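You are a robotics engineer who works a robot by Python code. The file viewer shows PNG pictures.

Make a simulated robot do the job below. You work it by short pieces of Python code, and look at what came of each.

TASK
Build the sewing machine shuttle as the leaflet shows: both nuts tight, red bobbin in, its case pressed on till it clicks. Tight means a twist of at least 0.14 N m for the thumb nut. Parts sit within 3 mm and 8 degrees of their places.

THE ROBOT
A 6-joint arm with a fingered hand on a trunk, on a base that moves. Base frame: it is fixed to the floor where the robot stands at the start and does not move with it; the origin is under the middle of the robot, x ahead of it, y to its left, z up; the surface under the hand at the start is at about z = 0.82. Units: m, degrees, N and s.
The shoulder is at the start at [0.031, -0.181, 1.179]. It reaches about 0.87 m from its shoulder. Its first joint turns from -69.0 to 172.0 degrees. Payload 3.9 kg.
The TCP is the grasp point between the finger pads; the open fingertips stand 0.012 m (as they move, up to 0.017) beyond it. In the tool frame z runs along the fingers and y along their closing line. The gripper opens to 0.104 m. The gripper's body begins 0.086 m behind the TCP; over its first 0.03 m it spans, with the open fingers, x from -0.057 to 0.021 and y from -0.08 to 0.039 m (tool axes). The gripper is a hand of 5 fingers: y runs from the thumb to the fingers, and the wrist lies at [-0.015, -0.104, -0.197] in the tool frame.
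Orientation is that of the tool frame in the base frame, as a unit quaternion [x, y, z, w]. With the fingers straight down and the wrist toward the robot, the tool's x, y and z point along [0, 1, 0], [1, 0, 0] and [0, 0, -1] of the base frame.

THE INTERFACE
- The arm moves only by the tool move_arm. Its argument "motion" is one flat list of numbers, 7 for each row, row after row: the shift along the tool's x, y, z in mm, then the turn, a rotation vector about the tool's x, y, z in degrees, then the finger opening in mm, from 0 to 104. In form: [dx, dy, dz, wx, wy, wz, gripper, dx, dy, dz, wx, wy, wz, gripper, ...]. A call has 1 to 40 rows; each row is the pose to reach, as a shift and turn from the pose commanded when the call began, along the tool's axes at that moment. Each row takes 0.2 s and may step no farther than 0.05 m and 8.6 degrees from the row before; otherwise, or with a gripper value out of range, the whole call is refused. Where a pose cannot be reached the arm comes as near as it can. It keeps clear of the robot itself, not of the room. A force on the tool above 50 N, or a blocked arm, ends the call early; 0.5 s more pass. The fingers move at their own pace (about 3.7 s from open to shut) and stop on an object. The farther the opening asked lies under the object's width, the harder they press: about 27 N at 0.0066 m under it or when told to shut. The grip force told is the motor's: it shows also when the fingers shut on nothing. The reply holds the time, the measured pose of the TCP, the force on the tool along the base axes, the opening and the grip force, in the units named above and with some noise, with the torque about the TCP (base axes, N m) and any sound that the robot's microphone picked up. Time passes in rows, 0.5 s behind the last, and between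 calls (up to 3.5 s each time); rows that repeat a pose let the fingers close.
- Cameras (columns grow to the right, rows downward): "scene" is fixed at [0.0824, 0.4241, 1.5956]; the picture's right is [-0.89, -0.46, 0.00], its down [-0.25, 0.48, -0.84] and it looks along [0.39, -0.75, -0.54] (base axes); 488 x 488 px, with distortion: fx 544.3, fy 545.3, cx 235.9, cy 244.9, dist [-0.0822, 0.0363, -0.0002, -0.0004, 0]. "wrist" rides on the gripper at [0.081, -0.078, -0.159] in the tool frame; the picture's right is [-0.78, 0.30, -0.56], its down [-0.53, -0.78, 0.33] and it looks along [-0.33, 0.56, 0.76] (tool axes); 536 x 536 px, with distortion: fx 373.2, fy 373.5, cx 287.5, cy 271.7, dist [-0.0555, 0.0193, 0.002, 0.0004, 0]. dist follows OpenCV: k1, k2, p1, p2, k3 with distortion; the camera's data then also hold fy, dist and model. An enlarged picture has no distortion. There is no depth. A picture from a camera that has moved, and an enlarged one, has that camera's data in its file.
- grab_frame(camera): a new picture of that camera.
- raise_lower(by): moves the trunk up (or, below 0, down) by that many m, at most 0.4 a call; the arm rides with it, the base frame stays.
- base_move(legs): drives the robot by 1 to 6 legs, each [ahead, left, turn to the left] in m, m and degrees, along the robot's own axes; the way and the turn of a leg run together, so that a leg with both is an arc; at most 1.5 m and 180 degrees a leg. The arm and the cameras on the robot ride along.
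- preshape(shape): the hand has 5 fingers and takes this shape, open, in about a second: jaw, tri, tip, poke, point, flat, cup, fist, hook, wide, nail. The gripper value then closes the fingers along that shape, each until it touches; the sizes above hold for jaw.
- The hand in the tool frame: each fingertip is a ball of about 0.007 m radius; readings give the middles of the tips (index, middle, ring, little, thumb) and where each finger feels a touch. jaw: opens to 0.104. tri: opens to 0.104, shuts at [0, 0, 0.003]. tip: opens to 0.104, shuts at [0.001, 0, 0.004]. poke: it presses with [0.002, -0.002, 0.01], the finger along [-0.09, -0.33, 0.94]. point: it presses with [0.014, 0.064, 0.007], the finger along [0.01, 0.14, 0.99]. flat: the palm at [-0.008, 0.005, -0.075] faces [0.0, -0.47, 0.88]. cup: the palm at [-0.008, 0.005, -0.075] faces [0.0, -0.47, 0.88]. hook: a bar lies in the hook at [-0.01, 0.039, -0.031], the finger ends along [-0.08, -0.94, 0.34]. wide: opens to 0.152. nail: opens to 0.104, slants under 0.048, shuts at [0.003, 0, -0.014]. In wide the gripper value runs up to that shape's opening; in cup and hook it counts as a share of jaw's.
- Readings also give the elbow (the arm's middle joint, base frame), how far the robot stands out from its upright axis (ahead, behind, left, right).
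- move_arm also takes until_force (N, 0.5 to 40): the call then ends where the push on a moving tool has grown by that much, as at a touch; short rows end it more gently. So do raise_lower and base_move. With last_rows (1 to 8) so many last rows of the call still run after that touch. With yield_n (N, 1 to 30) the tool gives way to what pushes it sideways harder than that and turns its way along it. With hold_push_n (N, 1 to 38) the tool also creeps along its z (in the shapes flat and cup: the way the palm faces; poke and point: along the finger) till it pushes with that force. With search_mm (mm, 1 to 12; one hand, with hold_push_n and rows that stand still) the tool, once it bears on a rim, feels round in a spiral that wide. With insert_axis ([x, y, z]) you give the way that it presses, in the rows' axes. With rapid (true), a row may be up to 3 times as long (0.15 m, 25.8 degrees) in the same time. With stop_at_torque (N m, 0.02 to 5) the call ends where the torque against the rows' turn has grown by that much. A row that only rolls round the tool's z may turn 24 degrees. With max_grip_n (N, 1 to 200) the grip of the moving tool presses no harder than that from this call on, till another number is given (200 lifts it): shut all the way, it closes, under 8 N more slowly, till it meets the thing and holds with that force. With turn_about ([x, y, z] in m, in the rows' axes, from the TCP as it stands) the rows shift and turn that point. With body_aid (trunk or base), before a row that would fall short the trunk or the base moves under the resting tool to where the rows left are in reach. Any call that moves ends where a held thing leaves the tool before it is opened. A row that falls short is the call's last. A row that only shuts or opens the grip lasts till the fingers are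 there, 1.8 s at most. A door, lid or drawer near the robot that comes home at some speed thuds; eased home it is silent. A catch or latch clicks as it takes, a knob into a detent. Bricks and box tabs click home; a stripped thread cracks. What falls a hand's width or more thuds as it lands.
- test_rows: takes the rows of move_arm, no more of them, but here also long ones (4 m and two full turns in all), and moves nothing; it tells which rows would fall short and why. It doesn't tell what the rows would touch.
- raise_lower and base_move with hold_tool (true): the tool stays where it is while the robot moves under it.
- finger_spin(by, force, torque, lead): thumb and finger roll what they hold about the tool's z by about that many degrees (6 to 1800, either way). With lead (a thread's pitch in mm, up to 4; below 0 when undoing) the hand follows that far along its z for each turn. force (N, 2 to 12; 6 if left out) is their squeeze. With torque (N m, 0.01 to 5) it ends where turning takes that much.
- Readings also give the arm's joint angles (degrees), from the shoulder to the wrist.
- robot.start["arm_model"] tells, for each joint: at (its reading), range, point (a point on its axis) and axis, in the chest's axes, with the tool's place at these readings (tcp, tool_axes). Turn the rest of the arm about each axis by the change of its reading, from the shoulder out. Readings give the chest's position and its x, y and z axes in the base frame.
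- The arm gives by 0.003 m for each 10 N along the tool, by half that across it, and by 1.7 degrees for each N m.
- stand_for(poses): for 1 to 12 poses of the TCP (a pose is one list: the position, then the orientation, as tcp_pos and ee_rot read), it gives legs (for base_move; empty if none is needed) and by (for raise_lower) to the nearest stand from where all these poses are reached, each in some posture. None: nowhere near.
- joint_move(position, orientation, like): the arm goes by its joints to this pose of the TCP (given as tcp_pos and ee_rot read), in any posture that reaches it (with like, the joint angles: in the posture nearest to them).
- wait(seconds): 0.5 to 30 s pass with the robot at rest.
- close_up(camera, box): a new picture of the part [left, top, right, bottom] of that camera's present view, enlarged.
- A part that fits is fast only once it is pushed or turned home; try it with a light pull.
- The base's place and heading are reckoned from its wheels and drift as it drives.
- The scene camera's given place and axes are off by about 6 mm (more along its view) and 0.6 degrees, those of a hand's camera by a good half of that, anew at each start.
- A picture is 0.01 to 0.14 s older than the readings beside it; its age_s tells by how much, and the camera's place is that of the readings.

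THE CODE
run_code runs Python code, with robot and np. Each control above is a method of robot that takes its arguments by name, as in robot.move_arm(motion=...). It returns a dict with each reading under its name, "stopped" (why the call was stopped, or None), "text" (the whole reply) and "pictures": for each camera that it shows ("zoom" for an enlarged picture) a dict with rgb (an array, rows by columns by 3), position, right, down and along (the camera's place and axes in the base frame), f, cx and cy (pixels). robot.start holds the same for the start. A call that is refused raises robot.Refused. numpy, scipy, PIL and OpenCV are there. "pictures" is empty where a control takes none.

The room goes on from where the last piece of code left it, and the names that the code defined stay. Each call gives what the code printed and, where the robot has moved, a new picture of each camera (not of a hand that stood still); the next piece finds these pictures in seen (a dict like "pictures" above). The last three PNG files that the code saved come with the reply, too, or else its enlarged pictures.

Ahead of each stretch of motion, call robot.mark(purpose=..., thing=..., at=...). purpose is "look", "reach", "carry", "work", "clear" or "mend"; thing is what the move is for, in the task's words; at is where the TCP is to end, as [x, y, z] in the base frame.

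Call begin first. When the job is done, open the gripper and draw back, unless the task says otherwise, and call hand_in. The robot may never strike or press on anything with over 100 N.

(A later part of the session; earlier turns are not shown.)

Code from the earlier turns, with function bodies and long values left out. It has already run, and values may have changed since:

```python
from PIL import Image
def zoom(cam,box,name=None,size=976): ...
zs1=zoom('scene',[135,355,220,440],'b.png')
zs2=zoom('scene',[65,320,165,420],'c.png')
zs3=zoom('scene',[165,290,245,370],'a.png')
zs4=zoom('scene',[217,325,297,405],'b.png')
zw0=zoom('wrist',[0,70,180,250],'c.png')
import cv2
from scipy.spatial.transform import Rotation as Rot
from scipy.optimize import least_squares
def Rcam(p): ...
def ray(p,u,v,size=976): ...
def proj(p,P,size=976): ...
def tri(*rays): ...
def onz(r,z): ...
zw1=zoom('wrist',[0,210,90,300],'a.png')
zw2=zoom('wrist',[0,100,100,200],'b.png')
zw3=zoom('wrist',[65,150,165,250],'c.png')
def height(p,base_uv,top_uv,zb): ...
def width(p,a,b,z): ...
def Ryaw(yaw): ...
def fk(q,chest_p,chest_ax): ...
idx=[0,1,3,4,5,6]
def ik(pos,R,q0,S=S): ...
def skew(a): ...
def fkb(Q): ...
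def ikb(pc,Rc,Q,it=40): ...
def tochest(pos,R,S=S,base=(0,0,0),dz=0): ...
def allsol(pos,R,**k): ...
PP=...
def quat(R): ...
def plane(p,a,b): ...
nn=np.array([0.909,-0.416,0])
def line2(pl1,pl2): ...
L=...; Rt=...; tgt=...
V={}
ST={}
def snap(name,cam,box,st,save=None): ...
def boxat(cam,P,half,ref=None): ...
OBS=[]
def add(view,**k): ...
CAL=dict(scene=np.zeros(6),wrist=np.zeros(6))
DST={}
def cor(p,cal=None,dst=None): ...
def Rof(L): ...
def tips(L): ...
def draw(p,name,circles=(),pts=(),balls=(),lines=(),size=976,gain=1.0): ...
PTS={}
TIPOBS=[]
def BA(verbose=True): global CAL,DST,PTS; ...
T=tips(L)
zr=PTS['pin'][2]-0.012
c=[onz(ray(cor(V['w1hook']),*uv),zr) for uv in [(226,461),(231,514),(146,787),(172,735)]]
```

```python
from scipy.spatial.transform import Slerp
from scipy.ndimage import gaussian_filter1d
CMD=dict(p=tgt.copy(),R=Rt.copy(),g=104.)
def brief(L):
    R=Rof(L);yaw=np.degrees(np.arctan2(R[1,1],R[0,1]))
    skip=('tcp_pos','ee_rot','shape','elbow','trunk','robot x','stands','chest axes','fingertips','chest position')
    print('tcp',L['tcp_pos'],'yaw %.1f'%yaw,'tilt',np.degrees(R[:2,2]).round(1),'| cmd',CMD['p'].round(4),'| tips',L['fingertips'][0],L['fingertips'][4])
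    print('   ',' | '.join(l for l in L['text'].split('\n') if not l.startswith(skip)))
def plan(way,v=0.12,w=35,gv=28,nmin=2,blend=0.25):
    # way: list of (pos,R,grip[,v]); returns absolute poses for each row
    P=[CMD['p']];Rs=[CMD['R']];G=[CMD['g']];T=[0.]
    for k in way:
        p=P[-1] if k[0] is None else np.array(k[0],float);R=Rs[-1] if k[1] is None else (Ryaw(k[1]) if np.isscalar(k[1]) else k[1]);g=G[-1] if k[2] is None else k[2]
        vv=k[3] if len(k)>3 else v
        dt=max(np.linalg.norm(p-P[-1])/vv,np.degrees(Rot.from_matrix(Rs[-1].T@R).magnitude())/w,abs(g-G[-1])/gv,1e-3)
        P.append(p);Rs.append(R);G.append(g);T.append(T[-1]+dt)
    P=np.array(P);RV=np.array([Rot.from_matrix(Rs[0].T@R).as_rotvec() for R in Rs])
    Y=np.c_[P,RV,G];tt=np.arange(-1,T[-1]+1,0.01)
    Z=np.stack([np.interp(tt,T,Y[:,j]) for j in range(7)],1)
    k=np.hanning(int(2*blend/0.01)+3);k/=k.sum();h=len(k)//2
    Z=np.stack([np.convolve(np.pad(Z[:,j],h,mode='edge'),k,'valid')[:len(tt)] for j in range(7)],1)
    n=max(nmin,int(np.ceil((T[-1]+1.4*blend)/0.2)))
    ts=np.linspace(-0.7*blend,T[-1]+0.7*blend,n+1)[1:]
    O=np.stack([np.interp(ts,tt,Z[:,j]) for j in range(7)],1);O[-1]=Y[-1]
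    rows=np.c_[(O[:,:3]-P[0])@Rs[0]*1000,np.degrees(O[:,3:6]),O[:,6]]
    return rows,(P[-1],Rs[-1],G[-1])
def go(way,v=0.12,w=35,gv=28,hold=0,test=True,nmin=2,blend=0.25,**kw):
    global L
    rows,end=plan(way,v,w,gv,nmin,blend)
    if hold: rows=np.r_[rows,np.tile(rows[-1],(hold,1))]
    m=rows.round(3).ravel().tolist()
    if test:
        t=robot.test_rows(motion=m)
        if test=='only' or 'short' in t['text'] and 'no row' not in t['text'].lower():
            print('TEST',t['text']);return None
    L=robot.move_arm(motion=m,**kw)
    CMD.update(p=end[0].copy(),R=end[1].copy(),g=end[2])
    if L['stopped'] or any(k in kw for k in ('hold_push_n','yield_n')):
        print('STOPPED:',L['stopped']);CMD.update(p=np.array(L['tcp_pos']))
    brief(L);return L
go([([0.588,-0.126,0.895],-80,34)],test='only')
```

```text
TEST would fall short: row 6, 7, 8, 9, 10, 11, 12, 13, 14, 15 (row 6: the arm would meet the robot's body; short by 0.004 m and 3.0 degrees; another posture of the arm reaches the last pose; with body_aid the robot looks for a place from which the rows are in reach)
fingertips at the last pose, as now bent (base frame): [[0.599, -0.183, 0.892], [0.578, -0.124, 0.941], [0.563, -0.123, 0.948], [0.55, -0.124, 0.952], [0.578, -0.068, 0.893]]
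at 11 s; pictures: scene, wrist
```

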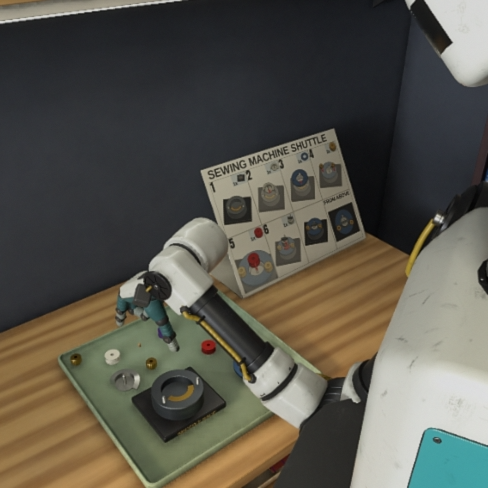

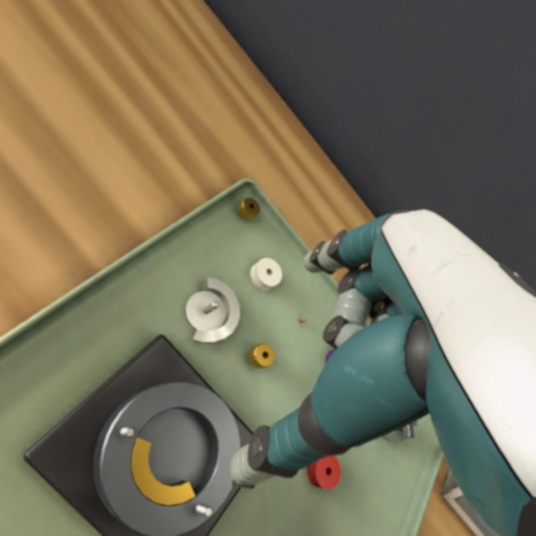

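```python
def rowto(p,R,g=50):
    return np.r_[(np.array(p)-CMD['p'])@CMD['R']*1000,np.degrees(Rot.from_matrix(CMD['R'].T@R).as_rotvec()),g]
def probe(seq):
    m=np.concatenate([rowto(p,Ryaw(y)) for p,y in seq]).tolist()
    t=robot.test_rows(motion=m)['text'].split('\n')[0]
    pc,Rc,C,cp=tochest(seq[-1][0],Ryaw(seq[-1][1]),S=L)
    Q,e,sv,P=ikb(pc,Rc,np.array([[20,5,90,-10,-80,20.]]),100)
    return t[:110],Q[0].round(0).astype(int).tolist(),round(float(sv[0]),3)
PP.update(hook=[0.588,-0.126,0.843],race=[0.471,-0.131,0.87])
for sh in [(0,0),(0.01,0.025),(0.02,0.05),(0.03,0.075)]:
    d=np.array([sh[0],sh[1],0])
    for n,ys in dict(hook=(-20,-40,-60,-80),race=(0,-24,-45)).items():
        for y in ys:
            P=np.array(PP[n])-d
            print(sh,n,y,probe([(P+[0,0,.05],-5),(P+[0,0,.05],y),(P,y)]))
```

```text
(0, 0) hook -20 ('every row is in reach', [18, -5, 82, -18, -65, 23], 0.096)
(0, 0) hook -40 ('every row is in reach', [20, -8, 75, -34, -68, 46], 0.095)
(0, 0) hook -60 ('every row is in reach', [25, -10, 66, -43, -76, 68], 0.095)
(0, 0) hook -80 ('every row is in reach', [31, -11, 55, -46, -85, 89], 0.083)
(0, 0) race 0 ('every row is in reach', [-2, 2, 114, 1, -75, 1], 0.086)
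(0, 0) race -24 ("would fall short: row 2, 3 (row 2: the arm would meet the robot's body; short by 0.001 m and 19.0 degrees; no ", [-1, -8, 110, -21, -74, 21], 0.09)
(0, 0) race -45 ("would fall short: row 2, 3 (row 2: the arm would meet the robot's body; short by 0.001 m and 40.0 degrees; ano", [2, -13, 103, -38, -77, 42], 0.093)
(0.01, 0.025) hook -20 ('every row is in reach', [16, -1, 84, -14, -65, 22], 0.097)
(0.01, 0.025) hook -40 ('every row is in reach', [18, -5, 79, -30, -69, 44], 0.096)
(0.01, 0.025) hook -60 ('every row is in reach', [23, -8, 70, -40, -76, 66], 0.098)
(0.01, 0.025) hook -80 ('every row is in reach', [29, -9, 59, -44, -85, 87], 0.089)
(0.01, 0.025) race 0 ('every row is in reach', [-4, 8, 116, 6, -74, 4], 0.083)
(0.01, 0.025) race -24 ("would fall short: row 2, 3 (row 2: the arm would meet the robot's body; short by 0.001 m and 6.0 degrees; the ", [-2, -2, 112, -17, -75, 23], 0.089)
(0.01, 0.025) race -45 ("would fall short: row 2, 3 (row 2: the arm would meet the robot's body; short by 0.0 m and 28.0 degrees; no cl", [1, -9, 106, -33, -78, 42], 0.093)
(0.02, 0.05) hook -20 ('every row is in reach', [14, 3, 87, -10, -66, 22], 0.098)
(0.02, 0.05) hook -40 ('every row is in reach', [17, -2, 81, -26, -70, 43], 0.098)
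(0.02, 0.05) hook -60 ('every row is in reach', [21, -5, 73, -37, -77, 64], 0.1)
(0.02, 0.05) hook -80 ('every row is in reach', [27, -6, 63, -42, -86, 84], 0.094)
(0.02, 0.05) race 0 ('every row is in reach', [-7, 15, 117, 11, -72, 7], 0.079)
(0.02, 0.05) race -24 ('every row is in reach', [-5, 4, 114, -12, -75, 25], 0.087)
(0.02, 0.05) race -45 ("would fall short: row 2, 3 (row 2: the arm would meet the robot's body; short by 0.0 m and 12.0 degrees; the l", [-1, -3, 108, -29, -79, 43], 0.092)
(0.03, 0.075) hook -20 ('every row is in reach', [13, 6, 89, -6, -66, 22], 0.099)
(0.03, 0.075) hook -40 ('every row is in reach', [15, 2, 84, -23, -70, 43], 0.099)
(0.03, 0.075) hook -60 ('every row is in reach', [19, -2, 76, -34, -77, 63], 0.102)
(0.03, 0.075) hook -80 ('every row is in reach', [25, -3, 67, -39, -86, 82], 0.098)
(0.03, 0.075) race 0 ('every row is in reach', [-10, 22, 118, 16, -69, 11], 0.075)
(0.03, 0.075) race -24 ('every row is in reach', [-7, 10, 115, -7, -75, 28], 0.084)
(0.03, 0.075) race -45 ('every row is in reach', [-3, 2, 111, -24, -80, 44], 0.09)
at 11 s; pictures: scene, wrist
```

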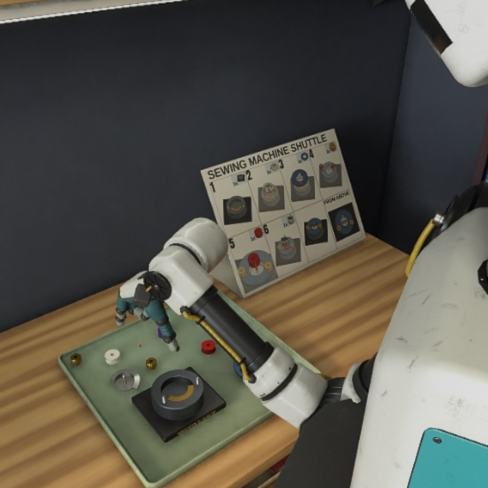

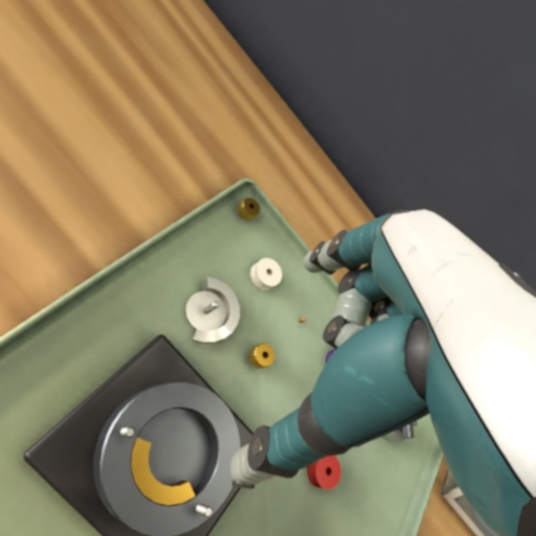

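```python
import re,time
t0=time.time();BD=[]
for x in (0.42,0.45,0.48,0.51,0.54,0.57,0.60,0.63):
  for z in (0.88,0.95):
    a=np.array([x,-0.22,z]);b=np.array([x,0.05,z])
    t=robot.test_rows(motion=np.r_[rowto(a,Ryaw(-5)),rowto(a,Ryaw(-24)),rowto(b,Ryaw(-24))].tolist())['text'].split('\n')[0]
    m=re.search(r'\(row (\d): (.*?); short by ([\d.]+) m',t)
    if m and m.group(1)=='3':
        P=b-[0,float(m.group(3)),0]
        pc,Rc,C,cp=tochest(P,Ryaw(-24),S=L)
        Q,e,sv,PJ=ikb(pc,Rc,np.array([[20,5,90,-10,-80,20.]]),100)
        print(P,m.group(2)[:40],Q[0].round(0),PJ[0,2].round(3));BD.append((Q[0],m.group(2)))
    else: print(x,z,t[:120])
print(time.time()-t0)
```

```text
[ 0.42  -0.172  0.88 ] the arm would meet the robot's body [ -9.   2. 121. -13. -77.  24.] [ 0.016 -0.187 -0.329]
[ 0.42  -0.172  0.95 ] the arm would meet the robot's body [ -4.   2. 130. -13. -91.  21.] [ 0.049 -0.19  -0.33 ]
[ 0.45  -0.172  0.88 ] the arm would meet the robot's body [ -4.   1. 115. -13. -77.  24.] [ 0.046 -0.186 -0.33 ]
[ 0.45  -0.165  0.95 ] the arm would meet the robot's body [  2.  -0. 124. -14. -91.  19.] [ 0.08  -0.176 -0.328]
[ 0.48  -0.165  0.88 ] the arm would meet the robot's body [  1.  -0. 110. -15. -77.  23.] [ 0.077 -0.176 -0.328]
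[ 0.48  -0.153  0.95 ] the arm would meet the robot's body [  7.  -4. 118. -17. -90.  18.] [ 0.109 -0.158 -0.323]
[ 0.51  -0.147  0.88 ] the arm would meet the robot's body [  6.  -4. 104. -18. -76.  22.] [ 0.106 -0.156 -0.323]
[ 0.51  -0.128  0.95 ] the arm would meet the robot's body [ 11.  -9. 112. -22. -87.  17.] [ 0.135 -0.127 -0.313]
[ 0.54  -0.115  0.88 ] the arm would meet the robot's body [ 11.  -9.  97. -23. -74.  23.] [ 0.133 -0.126 -0.313]
[ 0.54  -0.124  0.95 ] the arm would meet the robot's body [ 16.  -9. 105. -22. -86.  18.] [ 0.159 -0.128 -0.305]
[ 0.57 -0.11  0.88] the arm would meet the robot's body [ 16.  -9.  90. -24. -72.  24.] [ 0.16  -0.126 -0.304]
[ 0.57  -0.113  0.95 ] the arm would meet the robot's body [ 20. -10.  98. -24. -84.  20.] [ 0.182 -0.123 -0.294]
[ 0.6   -0.098  0.88 ] the arm would meet the robot's body [ 21. -10.  82. -25. -70.  26.] [ 0.186 -0.122 -0.292]
[ 0.6   -0.098  0.95 ] the arm would meet the robot's body [ 25. -11.  91. -25. -81.  22.] [ 0.205 -0.115 -0.28 ]
[ 0.63  -0.073  0.88 ] the arm would meet the robot's body [ 27. -12.  73. -28. -67.  30.] [ 0.212 -0.109 -0.275]
[ 0.63  -0.078  0.95 ] the arm would meet the robot's body [ 30. -13.  82. -27. -78.  25.] [ 0.227 -0.106 -0.264]
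7.687103986740112
at 11 s; pictures: scene, wrist
```

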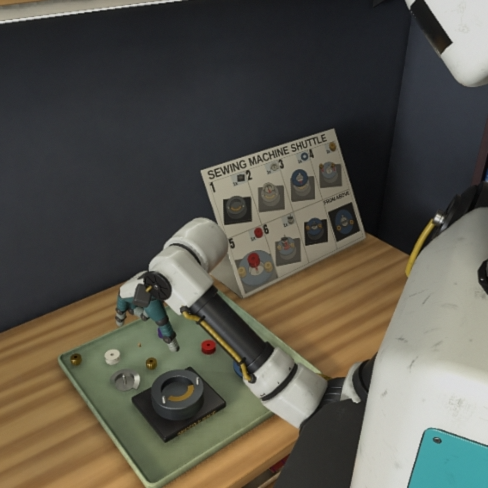

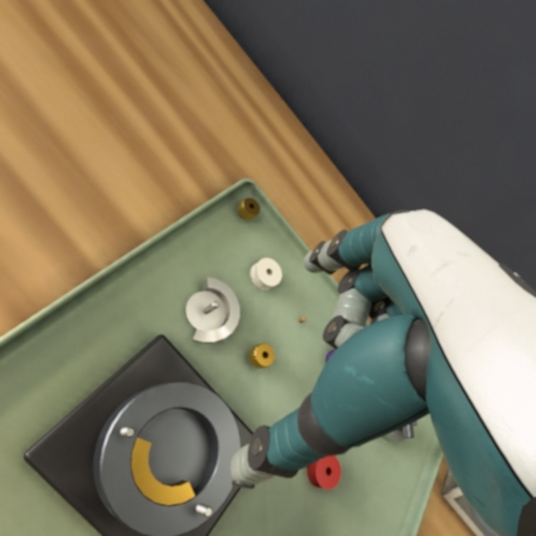

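```python
def q2min(q1): return np.interp(q1,[-4,1.5,6.5,11,16,21,27,40],[2,0,-4,-9,-9,-10,-12,-16])
PP.update(ring=[0.387,-0.28,0.835],nutA=[0.708,-0.128,0.836],nutB=[0.569,-0.188,0.836],red=[0.492,-0.281,0.835],case=[0.558,-0.362,0.85],st1=[0.475,-0.094,0.882],st2=[0.445,-0.158,0.882])
need=[('hook',-81,0.06),('race',-24,0),('race',-24,.045),('st1',-10,0),('st2',30,0.02),('ring',-4,0),('ring',-4,.06),('nutA',0,0),('nutA',-15,0),('case',-80,0)]
for base in [(0,0,0),(0,0.04,0),(0,0.05,0),(-0.01,0.045,0),(-0.02,0.04,0),(-0.04,0.03,0),(0.01,0.055,0)]:
    out=[]
    for n,yaw,h in need:
        pc,Rc,C,cp=tochest(np.array(PP[n])+[0,0,h],Ryaw(yaw),S=L,base=base)
        Q,e,sv,P=ikb(pc,Rc,np.array([[20,5,90,-10,-80,20.]]),100)
        out.append(f"{n}{yaw}:m{Q[0,1]-q2min(Q[0,0]):.0f} e{Q[0,2]:.0f} s{sv[0]*1000:.0f}"+('' if e[0]<.5 else ' FAIL'))
    print(base,'|'.join(out))
for sh in [(0,0.05),(-0.01,0.05),(-0.005,0.055)]:
    d=np.array([sh[0],sh[1],0]);H=np.array([0,0,1.])
    A={k:np.array(v)-d for k,v in PP.items()}
    print(sh)
    print(' hook',probe([(A['hook']+.08*H,-10),(A['hook']+.05*H,-81),(A['hook'],-81),(A['hook']+.065*H,-81),(A['race']+.04*H,-24),(A['race'],-24)]))
    print(' ring',probe([(A['race']+.04*H,-4),(A['ring']+.05*H,-4),(A['ring'],-4),(A['ring']+.055*H,-4),(A['race']+.02*H,-24)]))
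    print(' nutA',probe([(A['nutA']+.05*H,0),(A['nutA'],0),(A['nutA']+.07*H,0),(A['st1']+.02*H,15),(A['st1'],15),(A['st1'],-10)]))
    print(' case',probe([(A['case']+.05*H,-80),(A['case'],-80),(A['case']+.07*H,-80),(A['race']+.05*H,-24)]))
```

```text
(0, 0, 0) hook-81:m2 e64 s94|race-24:m-9 e110 s90|race-24:m-8 e116 s85|st1-10:m-12 e113 s87|st230:m24 e121 s67|ring-4:m39 e114 s70|ring-4:m58 e123 s27|nutA0:m16 e41 s58|nutA-15:m14 e38 s57|case-80:m28 e60 s86
(0, 0.04, 0) hook-81:m6 e66 s97|race-24:m0 e110 s90|race-24:m1 e116 s82|st1-10:m-3 e114 s87|st230:m35 e119 s64|ring-4:m48 e110 s62|ring-4:m77 e115 s3 FAIL|nutA0:m20 e38 s51|nutA-15:m18 e37 s54|case-80:m32 e55 s78
(0, 0.05, 0) hook-81:m8 e66 s97|race-24:m2 e110 s90|race-24:m4 e116 s82|st1-10:m-0 e114 s86|st230:m38 e118 s64|ring-4:m50 e109 s59|ring-4:m82 e113 s2 FAIL|nutA0:m21 e37 s48|nutA-15:m19 e36 s52|case-80:m33 e53 s75
(-0.01, 0.045, 0) hook-81:m8 e62 s93|race-24:m2 e108 s92|race-24:m4 e114 s84|st1-10:m-1 e112 s88|st230:m35 e117 s67|ring-4:m47 e109 s66|ring-4:m75 e115 s6 FAIL|nutA0:m21 e29 s32|nutA-15:m18 e28 s37|case-80:m33 e50 s71
(-0.02, 0.04, 0) hook-81:m8 e59 s88|race-24:m2 e107 s93|race-24:m4 e112 s87|st1-10:m-1 e110 s90|st230:m32 e115 s70|ring-4:m44 e108 s72|ring-4:m64 e116 s24|nutA0:m20 e2 s19 FAIL|nutA-15:m18 e14 s10|case-80:m33 e46 s66
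(-0.04, 0.03, 0) hook-81:m8 e51 s77|race-24:m2 e103 s95|race-24:m5 e108 s91|st1-10:m0 e106 s93|st230:m29 e112 s76|ring-4:m39 e106 s80|ring-4:m53 e115 s48|nutA0:m19 e11 s46 FAIL|nutA-15:m17 e2 s3 FAIL|case-80:m32 e38 s53
(0.01, 0.055, 0) hook-81:m7 e69 s101|race-24:m3 e112 s88|race-24:m5 e118 s79|st1-10:m0 e116 s84|st230:m42 e119 s60|ring-4:m53 e109 s51|ring-4:m83 e112 s4 FAIL|nutA0:m22 e43 s60|nutA-15:m19 e42 s63|case-80:m34 e56 s79
(0, 0.05)
 hook ('every row is in reach', [-1, 3, 110, -12, -75, 25], 0.09)
 ring ("would fall short: row 4 (row 4: the arm can't take that pose from this posture; short by 0.009 m and 0.0 degre", [0, 4, 113, -11, -79, 24], 0.087)
 nutA ('every row is in reach', [0, 0, 114, -6, -76, 10], 0.086)
 case ('every row is in reach', [2, 4, 117, -11, -85, 23], 0.081)
(-0.01, 0.05)
 hook ('every row is in reach', [1, 3, 108, -12, -75, 25], 0.092)
 ring ('every row is in reach', [2, 3, 111, -12, -79, 24], 0.089)
 nutA ('every row is in reach', [1, 0, 112, -6, -76, 10], 0.088)
 case ('every row is in reach', [4, 4, 115, -11, -84, 23], 0.083)
(-0.005, 0.055)
 hook ('every row is in reach', [0, 4, 109, -11, -75, 25], 0.091)
 ring ("would fall short: row 4 (row 4: the arm can't take that pose from this posture; short by 0.007 m and 0.0 degre", [1, 5, 112, -10, -79, 24], 0.087)
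 nutA ('every row is in reach', [0, 2, 113, -5, -76, 10], 0.087)
 case ('every row is in reach', [3, 5, 116, -10, -84, 23], 0.081)
at 11 s; pictures: scene, wrist
```

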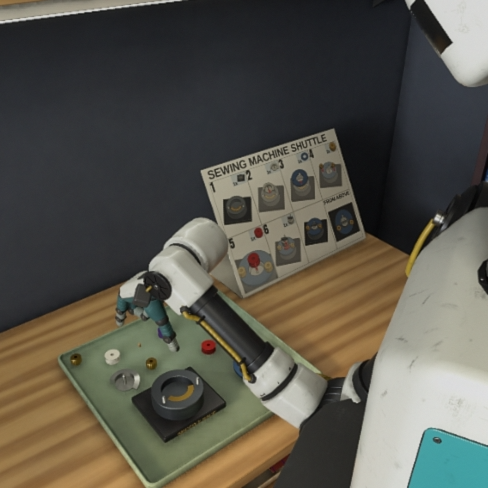

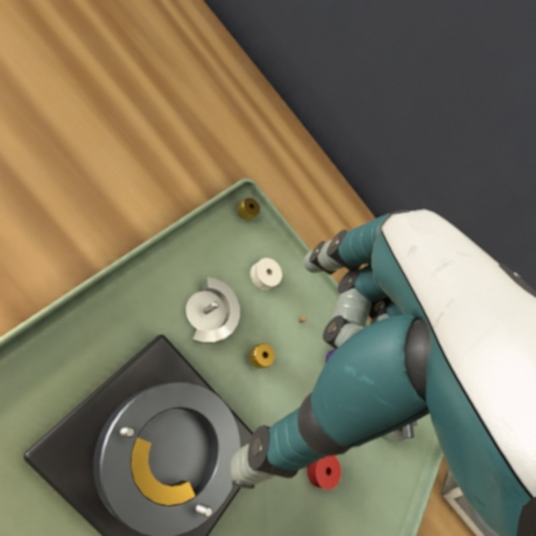

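```python
Lb=L
L=robot.base_move(legs=[[-0.009,0.05,0.0]])
print(L['text'])
dh=L['robot x, y, heading'][2]-Lb['robot x, y, heading'][2]
CMD['p']=CMD['p']+np.array(L['tcp_pos'])-np.array(Lb['tcp_pos']);CMD['R']=Ryaw(-5+dh)
go([([0.588,-0.126,0.895],-80,34)])
```

```text
t: 12.1
tcp_pos: [0.5213, -0.079, 0.9707]
ee_rot: [0.738, 0.675, 0.002, -0.001]
wrist_force: [0.3, -0.8, -0.2]
torque: [-0.05, -0.02, -0.06]
grip_width: 0.1039
gripper_force: 0.1
shape: tip
fingertips: [[-0.0003, 0.0581, 0.0023], [-0.0093, -0.0038, -0.046], [-0.0246, -0.0071, -0.055], [-0.0358, -0.0084, -0.0615], [0.0001, -0.0595, 0.0023]]
joint angles: [15.5, -1.4, 0.0, 113.3, -4.3, -91.3, 3.7]
elbow: [0.1624, -0.0193, 1.0004]
trunk travel left (down, up): [-0.415, 0.042]
robot x, y, heading: [0.032, 0.1503, 0.0]
stands out: [0.555, 0.317, 0.297, 0.296]
chest position: [0.0058, 0.1513, 1.3115]
chest axes: [[1.0, 0.0024, -0.006], [-0.0024, 1.0, 0.0005], [0.006, -0.0005, 1.0]]
tcp [0.5889, -0.1274, 0.8961] yaw -80.1 tilt [0.1 0.4] | cmd [ 0.588 -0.126  0.895] | tips [0.0002, 0.0238, 0.0044] [0.0001, -0.0243, 0.0026]
    t: 15.5 | wrist_force: [-0.2, -0.4, -0.6] | torque: [0.02, -0.01, 0.02] | grip_width: 0.0327 | gripper_force: 0.0 | joint angles: [33.7, -6.1, 0.0, 62.6, -41.7, -90.5, 80.9] | joints allow a turn about the tool's z of: [50.0, -180.0]
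at 15 s; pictures: scene, wrist
```

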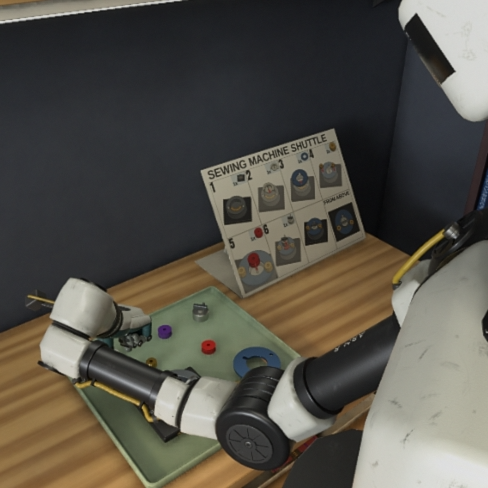

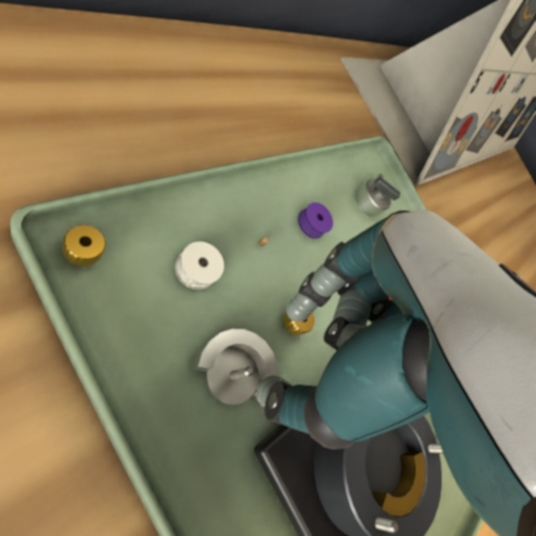

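```python
snap('w2hook','wrist',[190,285,320,415],2,'a.png')
snap('w2race','wrist',[340,416,460,536],2,'b.png')
snap('w2far','wrist',[55,130,280,355],2,'c.png')
snap('w2case','wrist',[295,145,405,255],2)
```

```text
at 15 s; pictures: a.png, b.png, c.png
```

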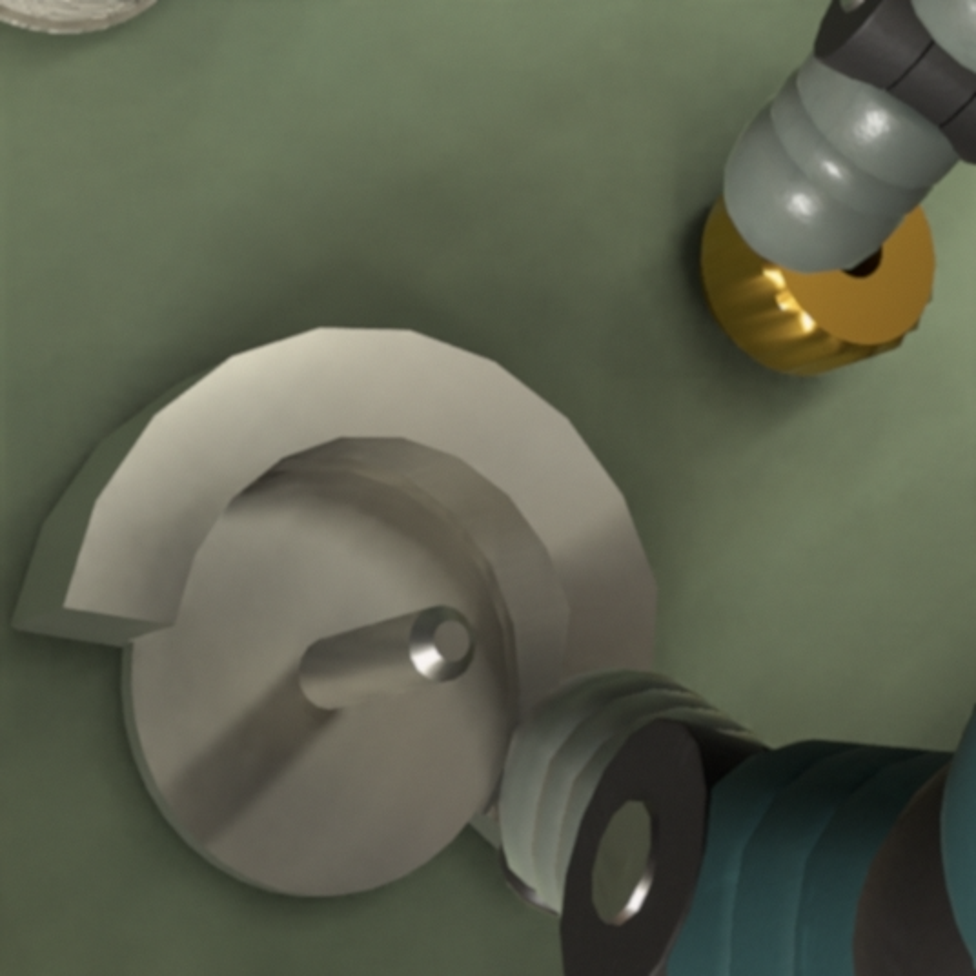

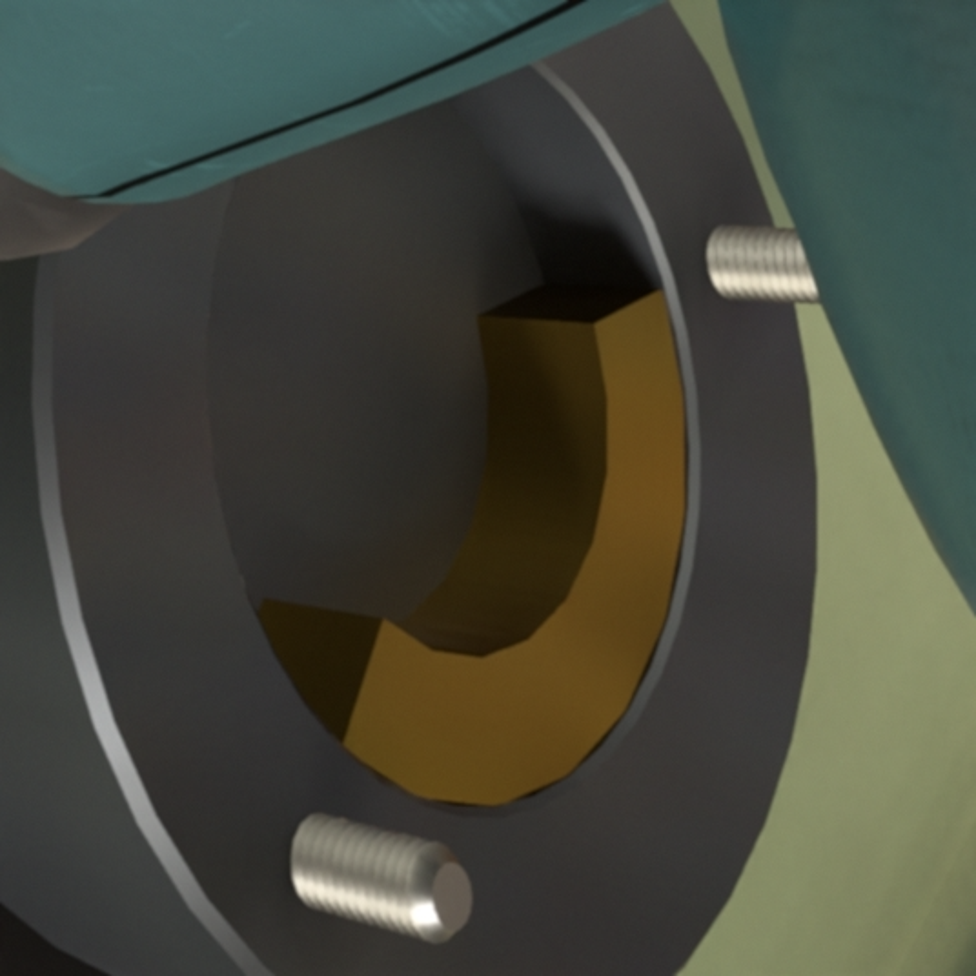

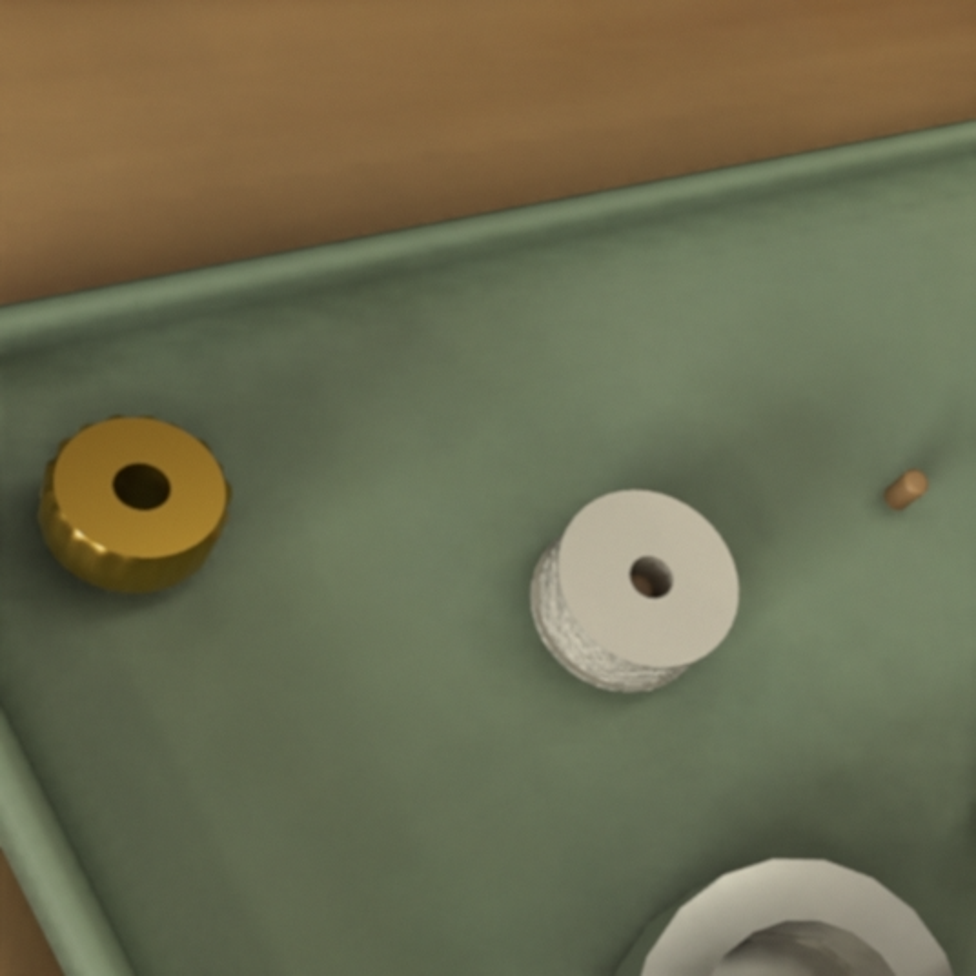

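```python
add('w2hook',pin=(451,640),h1o=(64,607),h1i=(177,624))
add('w1hook',h1o=(226,461),h1i=(231,514))
add('w2far',nutA=(142,486),white=(651,577),peg=(916,481))
add('w2race',st1=(452,896),d1i=(384,619),d2i=(594,323),d2o=(662,290))
def ballc(p,pts):
    D=np.array([ray(p,*uv)[1] for uv in pts])
    c=np.linalg.lstsq(D,np.ones(len(D)),rcond=None)[0];a=np.arccos(1/np.linalg.norm(c));c/=np.linalg.norm(c)
    return proj(p,p['position']+c)[0],a
c,a=ballc(V['w2hook'],[(724,185),(730,215),(750,247),(780,266),(810,272),(845,268),(875,252),(730,152)]);print(c,a*np.linalg.norm(tips(ST[2])[0]-V['w2hook']['position']))
TIPOBS=[('w2hook',tips(ST[2])[0],c,6.)]
c,a=ballc(V['w1hook'],[(730,385),(735,362),(737,408),(755,428),(785,437),(748,340)]);print(c,a*np.linalg.norm(tips(ST[1])[0]-V['w1hook']['position']))
TIPOBS+=[('w1hook',tips(ST[1])[0],c,5.)]
TIPOBS+=[('w1red',tips(ST[1])[4],np.array([198,486.]),15.)]
STP={0:[4,4,1,.2,.2,.4],1:[1,1,.2,.04,.04,.15]}
def BA(verbose=True,usetips=True):
    global CAL,DST,PTS
    names=[n for n in sorted({o[1] for o in OBS}) if len({(V[o[0]]['cam'],V[o[0]]['st'] if V[o[0]]['cam']=='wrist' else 0) for o in OBS if o[1]==n})>1]
    obs=[o for o in OBS if o[1] in names]
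    sts=sorted({V[o[0]]['st'] for o in obs if V[o[0]]['cam']=='wrist'})
    X0=np.array([tri(*[ray(cor(V[o[0]]),*o[2]) for o in obs if o[1]==n])[0] for n in names])*1000
    def unpack(x): return dict(scene=x[:6],wrist=x[6:12]),{s:x[12+6*i:18+6*i] for i,s in enumerate(sts)},dict(zip(names,x[12+6*len(sts):].reshape(-1,3)/1000))
    def f(x):
        cal,dst,P=unpack(x);cv={v:cor(V[v],cal,dst) for v in {o[0] for o in obs}}
        r=[(proj(cv[o[0]],P[o[1]])[0]-o[2])/1.2 for o in obs]
        r+=[(proj(cor(V[v],cal,{}),X)[0]-uv)/s*(1 if usetips else 1e-3) for v,X,uv,s in TIPOBS]
        r+=[cal['scene']/[6,6,10,.6,.6,.6],cal['wrist']/[3,3,4,.35,.35,.35]]
        r+=[dst[s]/STP.get(s,[.15,.15,.15,.04,.04,.04]) for s in sts]
        return np.concatenate(r)
    x0=np.r_[CAL['scene'],CAL['wrist'],np.zeros(6*len(sts)),X0.ravel()]
    s=least_squares(f,x0,loss='soft_l1',f_scale=2.0)
    CAL,DST,PTS=unpack(s.x);sd=np.sqrt(np.diag(np.linalg.inv(s.jac.T@s.jac)))
    if verbose:
        print('scene',CAL['scene'].round(2),sd[:6].round(2));print('wrist',CAL['wrist'].round(2),sd[6:12].round(2))
        print({k:v.round(2).tolist() for k,v in DST.items()})
        for i,n in enumerate(names):
            if verbose is True or n in verbose: print(n,PTS[n],sd[12+6*len(sts)+3*i:][:3].round(1))
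        r=s.fun[:2*len(obs)].reshape(-1,2)*1.2
        print('rms',r.std().round(2),[(o[0],o[1],e.round(1).tolist()) for o,e in zip(obs,r) if np.abs(e).max()>2.5],'tips',[(proj(cor(V[v],CAL,{}),X)[0]-uv).round(0).tolist() for v,X,uv,s_ in TIPOBS])
BA(['pin','st1'],False)
BA()
T=tips(L)
draw(V['w2hook'],'a.png',balls=[(T[0],.007),(T[4],.0078)],pts=[PTS['pin']-[0,0,.022]],circles=[(PTS['pin']-[0,0,.022],.0177)])
draw(V['w2case'],'b.png')
for n in ('h1o','h1i'):
    d=PTS[n]-PTS['pin'];print(n,np.hypot(*d[:2]),np.degrees(np.arctan2(d[1],d[0])),d[2])
```

```text
[815.0998 182.0056] 0.006737187317975198
[786.1164 381.3101] 0.006414743655420258
scene [ 5.53  0.7  18.91 -0.31  0.24  0.09] [3.91 4.01 6.69 0.22 0.25 0.26]
wrist [-2.07 -5.13 -1.41 -0.27 -0.12 -0.12] [2.26 1.65 2.92 0.21 0.18 0.24]
{1: [0.0, 0.41, 0.04, -0.01, 0.0, 0.06], 2: [0.0, -0.01, -0.02, 0.0, -0.0, -0.0]}
pin [ 0.5857 -0.1196  0.8539] [0.9 0.9 4.1]
st1 [ 0.4755 -0.0888  0.8852] [1.2 1.1 3.8]
rms 0.5 [] tips [[5.0, -10.0], [-2.0, -3.0], [-14.0, 3.0]]
scene [ 4.92  0.31 17.06 -0.28  0.27  0.09] [3.7  3.65 5.34 0.2  0.24 0.24]
wrist [-2.18 -5.8  -2.32 -0.29 -0.08 -0.09] [0.71 0.89 1.41 0.21 0.17 0.22]
{1: [0.15, 0.02, 0.06, -0.01, -0.0, 0.07], 2: [-0.0, 0.0, -0.03, 0.01, -0.01, -0.01]}
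d1i [ 0.4741 -0.1064  0.8718] [1.  0.8 1.1]
d1o [ 0.4749 -0.0969  0.8718] [1.  0.8 1.2]
d2i [ 0.4596 -0.1382  0.8719] [1.  0.8 1.2]
d2o [ 0.4527 -0.145   0.8719] [1.  0.9 1.2]
h1i [ 0.6024 -0.1111  0.8425] [0.6 0.7 1.4]
h1o [ 0.6107 -0.1068  0.8422] [0.6 0.7 1.5]
nutA [ 0.7036 -0.1209  0.8452] [0.9 0.9 1.9]
nutB [ 0.5681 -0.1801  0.8448] [0.8 1.  1.6]
peg [ 0.6223 -0.2158  0.8367] [0.6 1.  1.6]
pin [ 0.5861 -0.1196  0.8543] [0.6 0.7 1.3]
st1 [ 0.4757 -0.0886  0.8857] [1.  0.8 1.1]
st2 [ 0.447  -0.1507  0.8858] [1.1 0.9 1.2]
white [ 0.6473 -0.1616  0.8424] [0.6 0.9 1.6]
rms 0.51 [] tips [[4.0, -4.0], [-3.0, 2.0], [-11.0, 5.0]]
h1o 0.02771103670694345 27.375369930783844 -0.01210414357939782
h1i 0.01835956092276714 27.367096751592292 -0.011829124522376278
at 15 s; pictures: a.png, b.png
```

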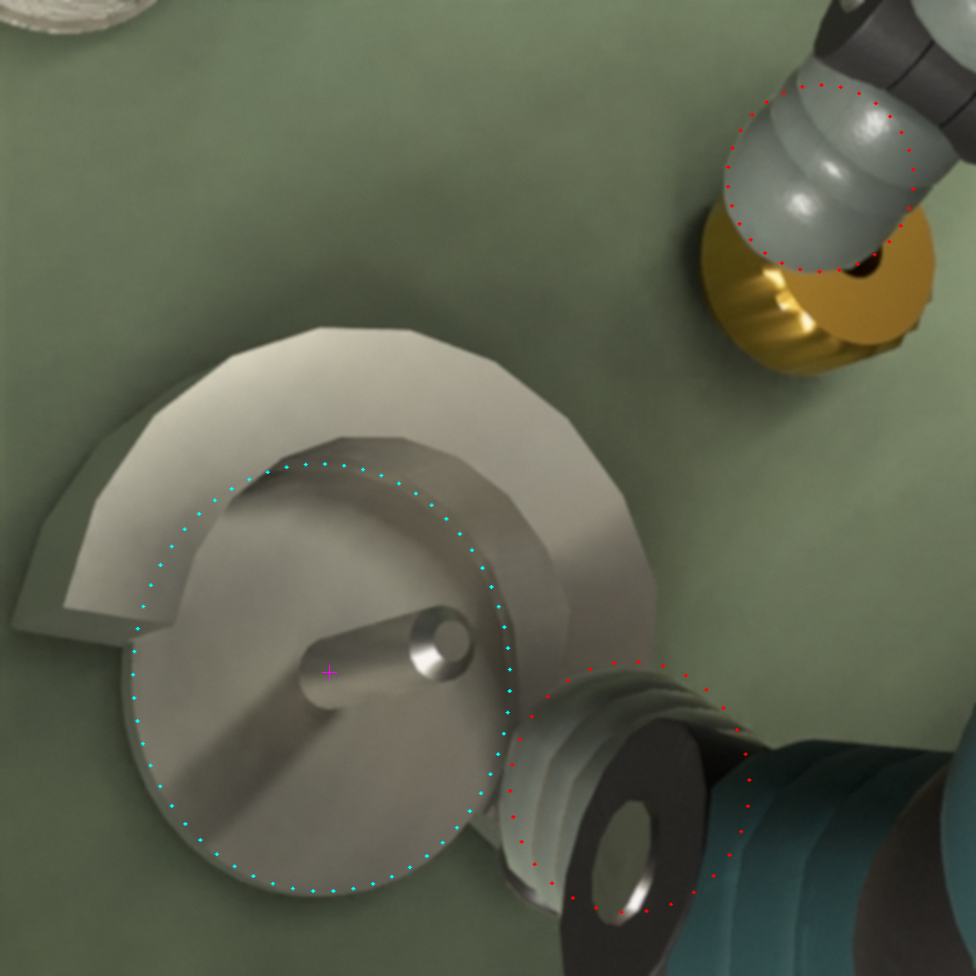

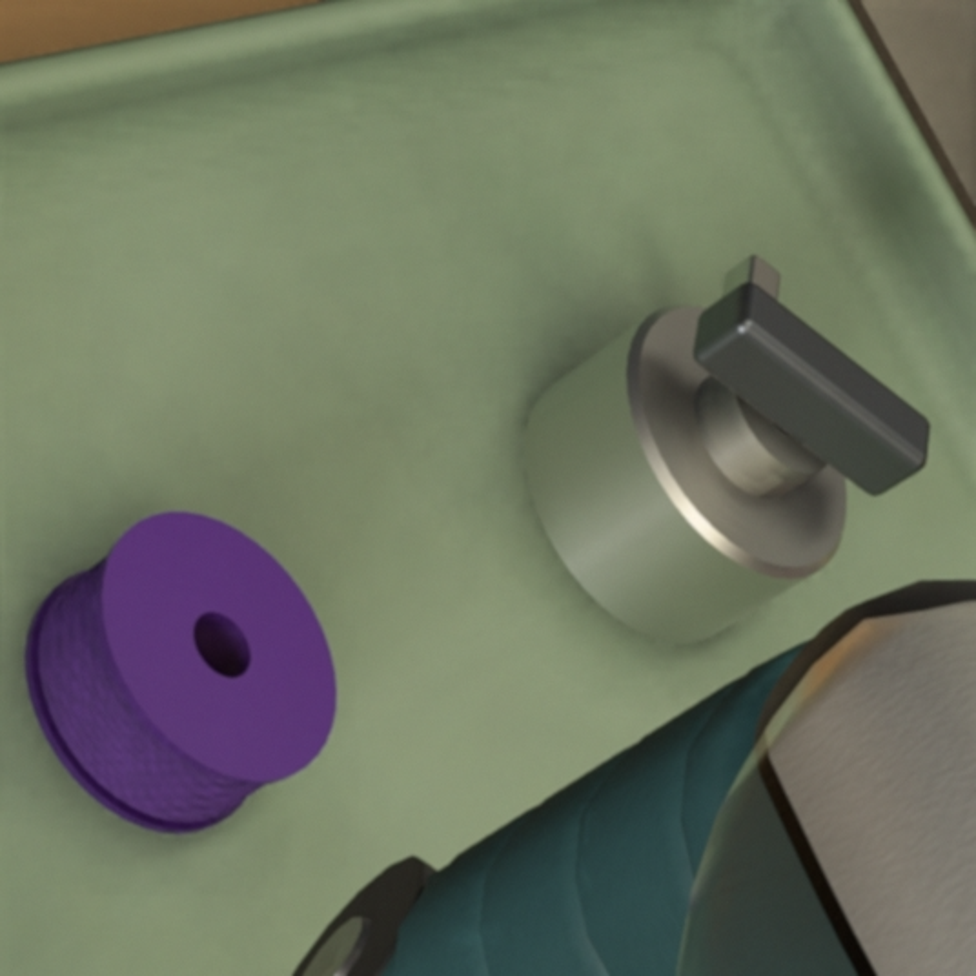

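```python
from scipy.optimize import brentq
from scipy.ndimage import map_coordinates,gaussian_filter
def ang(d): return np.degrees(np.arctan2(d[1],d[0]))
for uv,r in [((146,787),.0277),((172,735),.01836)]:
    rr=ray(cor(V['w1hook']),*uv)
    z=brentq(lambda z:np.hypot(*(onz(rr,z)-PTS['pin'])[:2])-r,0.80,0.85);print(z,ang(onz(rr,z)-PTS['pin']))
print([round(ang(onz(ray(cor(V['w2hook']),*uv),PTS['h1o'][2])-PTS['pin']),1) for uv in [(64,607),(97,500),(154,414),(231,356),(321,327),(411,330),(497,362),(569,417),(623,494)]])
def rect(p,c,half,res=0.0001):
    n=int(2*half/res);g=(np.arange(n)-n/2+.5)*res
    X,Y=np.meshgrid(-g,-g,indexing='ij')   # up=+x, left=+y
    uv=proj(cor(p),np.c_[X.ravel()+c[0],Y.ravel()+c[1],np.full(n*n,c[2])],None)
    return cv2.remap(p['rgb'],uv[:,0].reshape(n,n).astype('f4'),uv[:,1].reshape(n,n).astype('f4'),cv2.INTER_CUBIC)
def circfit(P):
    P=np.array(P)[:,:2];A=np.c_[2*P,np.ones(len(P))];s=np.linalg.lstsq(A,(P**2).sum(1),rcond=None)[0]
    r=np.sqrt(s[2]+s[:2]@s[:2]);return s[:2],r,(np.linalg.norm(P-s[:2],axis=1)-r).std()
def edgefit(p,c,r,band=0.001,arcs=((0,360),),iters=3):
    q=cor(p);im=p['rgb'].astype(float);c=np.array(c,float)
    th=np.radians(np.concatenate([np.arange(a,b,3.) for a,b in arcs]))
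    for it in range(iters):
        rr=r+np.linspace(-band,band,41)
        X=c+np.stack([np.outer(np.cos(th),rr),np.outer(np.sin(th),rr),np.zeros((len(th),41))],-1)
        uv=proj(q,X.reshape(-1,3),None)
        I=np.stack([map_coordinates(im[:,:,k],[uv[:,1],uv[:,0]],order=3,mode='nearest') for k in range(3)],-1).reshape(len(th),41,3)
        G=np.linalg.norm(gaussian_filter1d(I,2,axis=1,order=1),axis=2);j=G.argmax(1);ok=(j>1)&(j<39)&(G.max(1)>0.15*np.median(G.max(1)))
        E=X[np.arange(len(th)),j][ok]
        s=least_squares(lambda x:(np.linalg.norm(E[:,:2]*1000-x[:2],axis=1)-x[2]),np.r_[c[:2],r]*1000,loss='cauchy',f_scale=0.1)
        c[:2]=s.x[:2]/1000;r=s.x[2]/1000
    return c,round(r,5),round(float(np.median(np.abs(s.fun))),3),int(ok.sum())
print('driver circle',circfit([PTS['d1o'],PTS['d2o'],onz(ray(cor(V['w1race']),334,726),PTS['d1o'][2])]))
A=np.c_[PTS['d1o']-PTS['d1i'],-(PTS['d2o']-PTS['d2i'])][:2];t=np.linalg.solve(A,(PTS['d2i']-PTS['d1i'])[:2]);cc=PTS['d1i']+t[0]*(PTS['d1o']-PTS['d1i']);print(cc)
ZT=0.8722
for v in ('w1race','zs1'):
    print(v,edgefit(V[v],[0.473,-0.1255,ZT],0.029,0.0012),edgefit(V[v],[0.473,-0.1255,ZT],0.044,0.0012))
RC=edgefit(V['w1race'],[0.473,-0.1255,ZT],0.029,0.0012)[0]
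for n in ('d1o','d2o','d1i','d2i','st1','st2'): d=PTS[n]-RC;print(n,np.hypot(*d[:2]).round(4),ang(d).round(1))
print('dir',ang(PTS['st1']-PTS['st2'])-90,ang(PTS['d1o']-PTS['d2o'])-90,np.linalg.norm(PTS['st1']-PTS['st2']))
draw(V['w1race'],'a.png',circles=[(RC,.029),(RC,.0438)],pts=[RC]);draw(V['w2race'],'b.png',circles=[(RC,.029),(RC,.0438)],pts=[RC])
```

```text
0.8318294284929629 175.61101462260126
0.8322618394071392 175.6265252549819
[np.float64(27.5), np.float64(9.4), np.float64(-8.2), np.float64(-25.7), np.float64(-43.9), np.float64(-61.6), np.float64(-79.6), np.float64(-96.9), np.float64(-114.2)]
driver circle (array([ 0.4722, -0.1249]), np.float64(0.028062552299722567), np.float64(2.3558200532035307e-16))
[ 0.4725 -0.1254  0.8719]
w1race (array([ 0.473 , -0.1248,  0.8722]), np.float64(0.0285), 0.101, 120) (array([ 0.4726, -0.1251,  0.8722]), np.float64(0.04468), 0.058, 115)
zs1 (array([ 0.4731, -0.1249,  0.8722]), np.float64(0.02864), 0.118, 119) (array([ 0.473 , -0.1253,  0.8722]), np.float64(0.04466), 0.061, 119)
d1o 0.0279 86.0
d2o 0.0287 -135.0
d1i 0.0184 86.5
d2i 0.019 -134.9
st1 0.0362 85.7
st2 0.0367 -135.0
dir -24.773229806574733 -24.782618290663365 0.06837529700050701
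at 15 s; pictures: a.png, b.png
```

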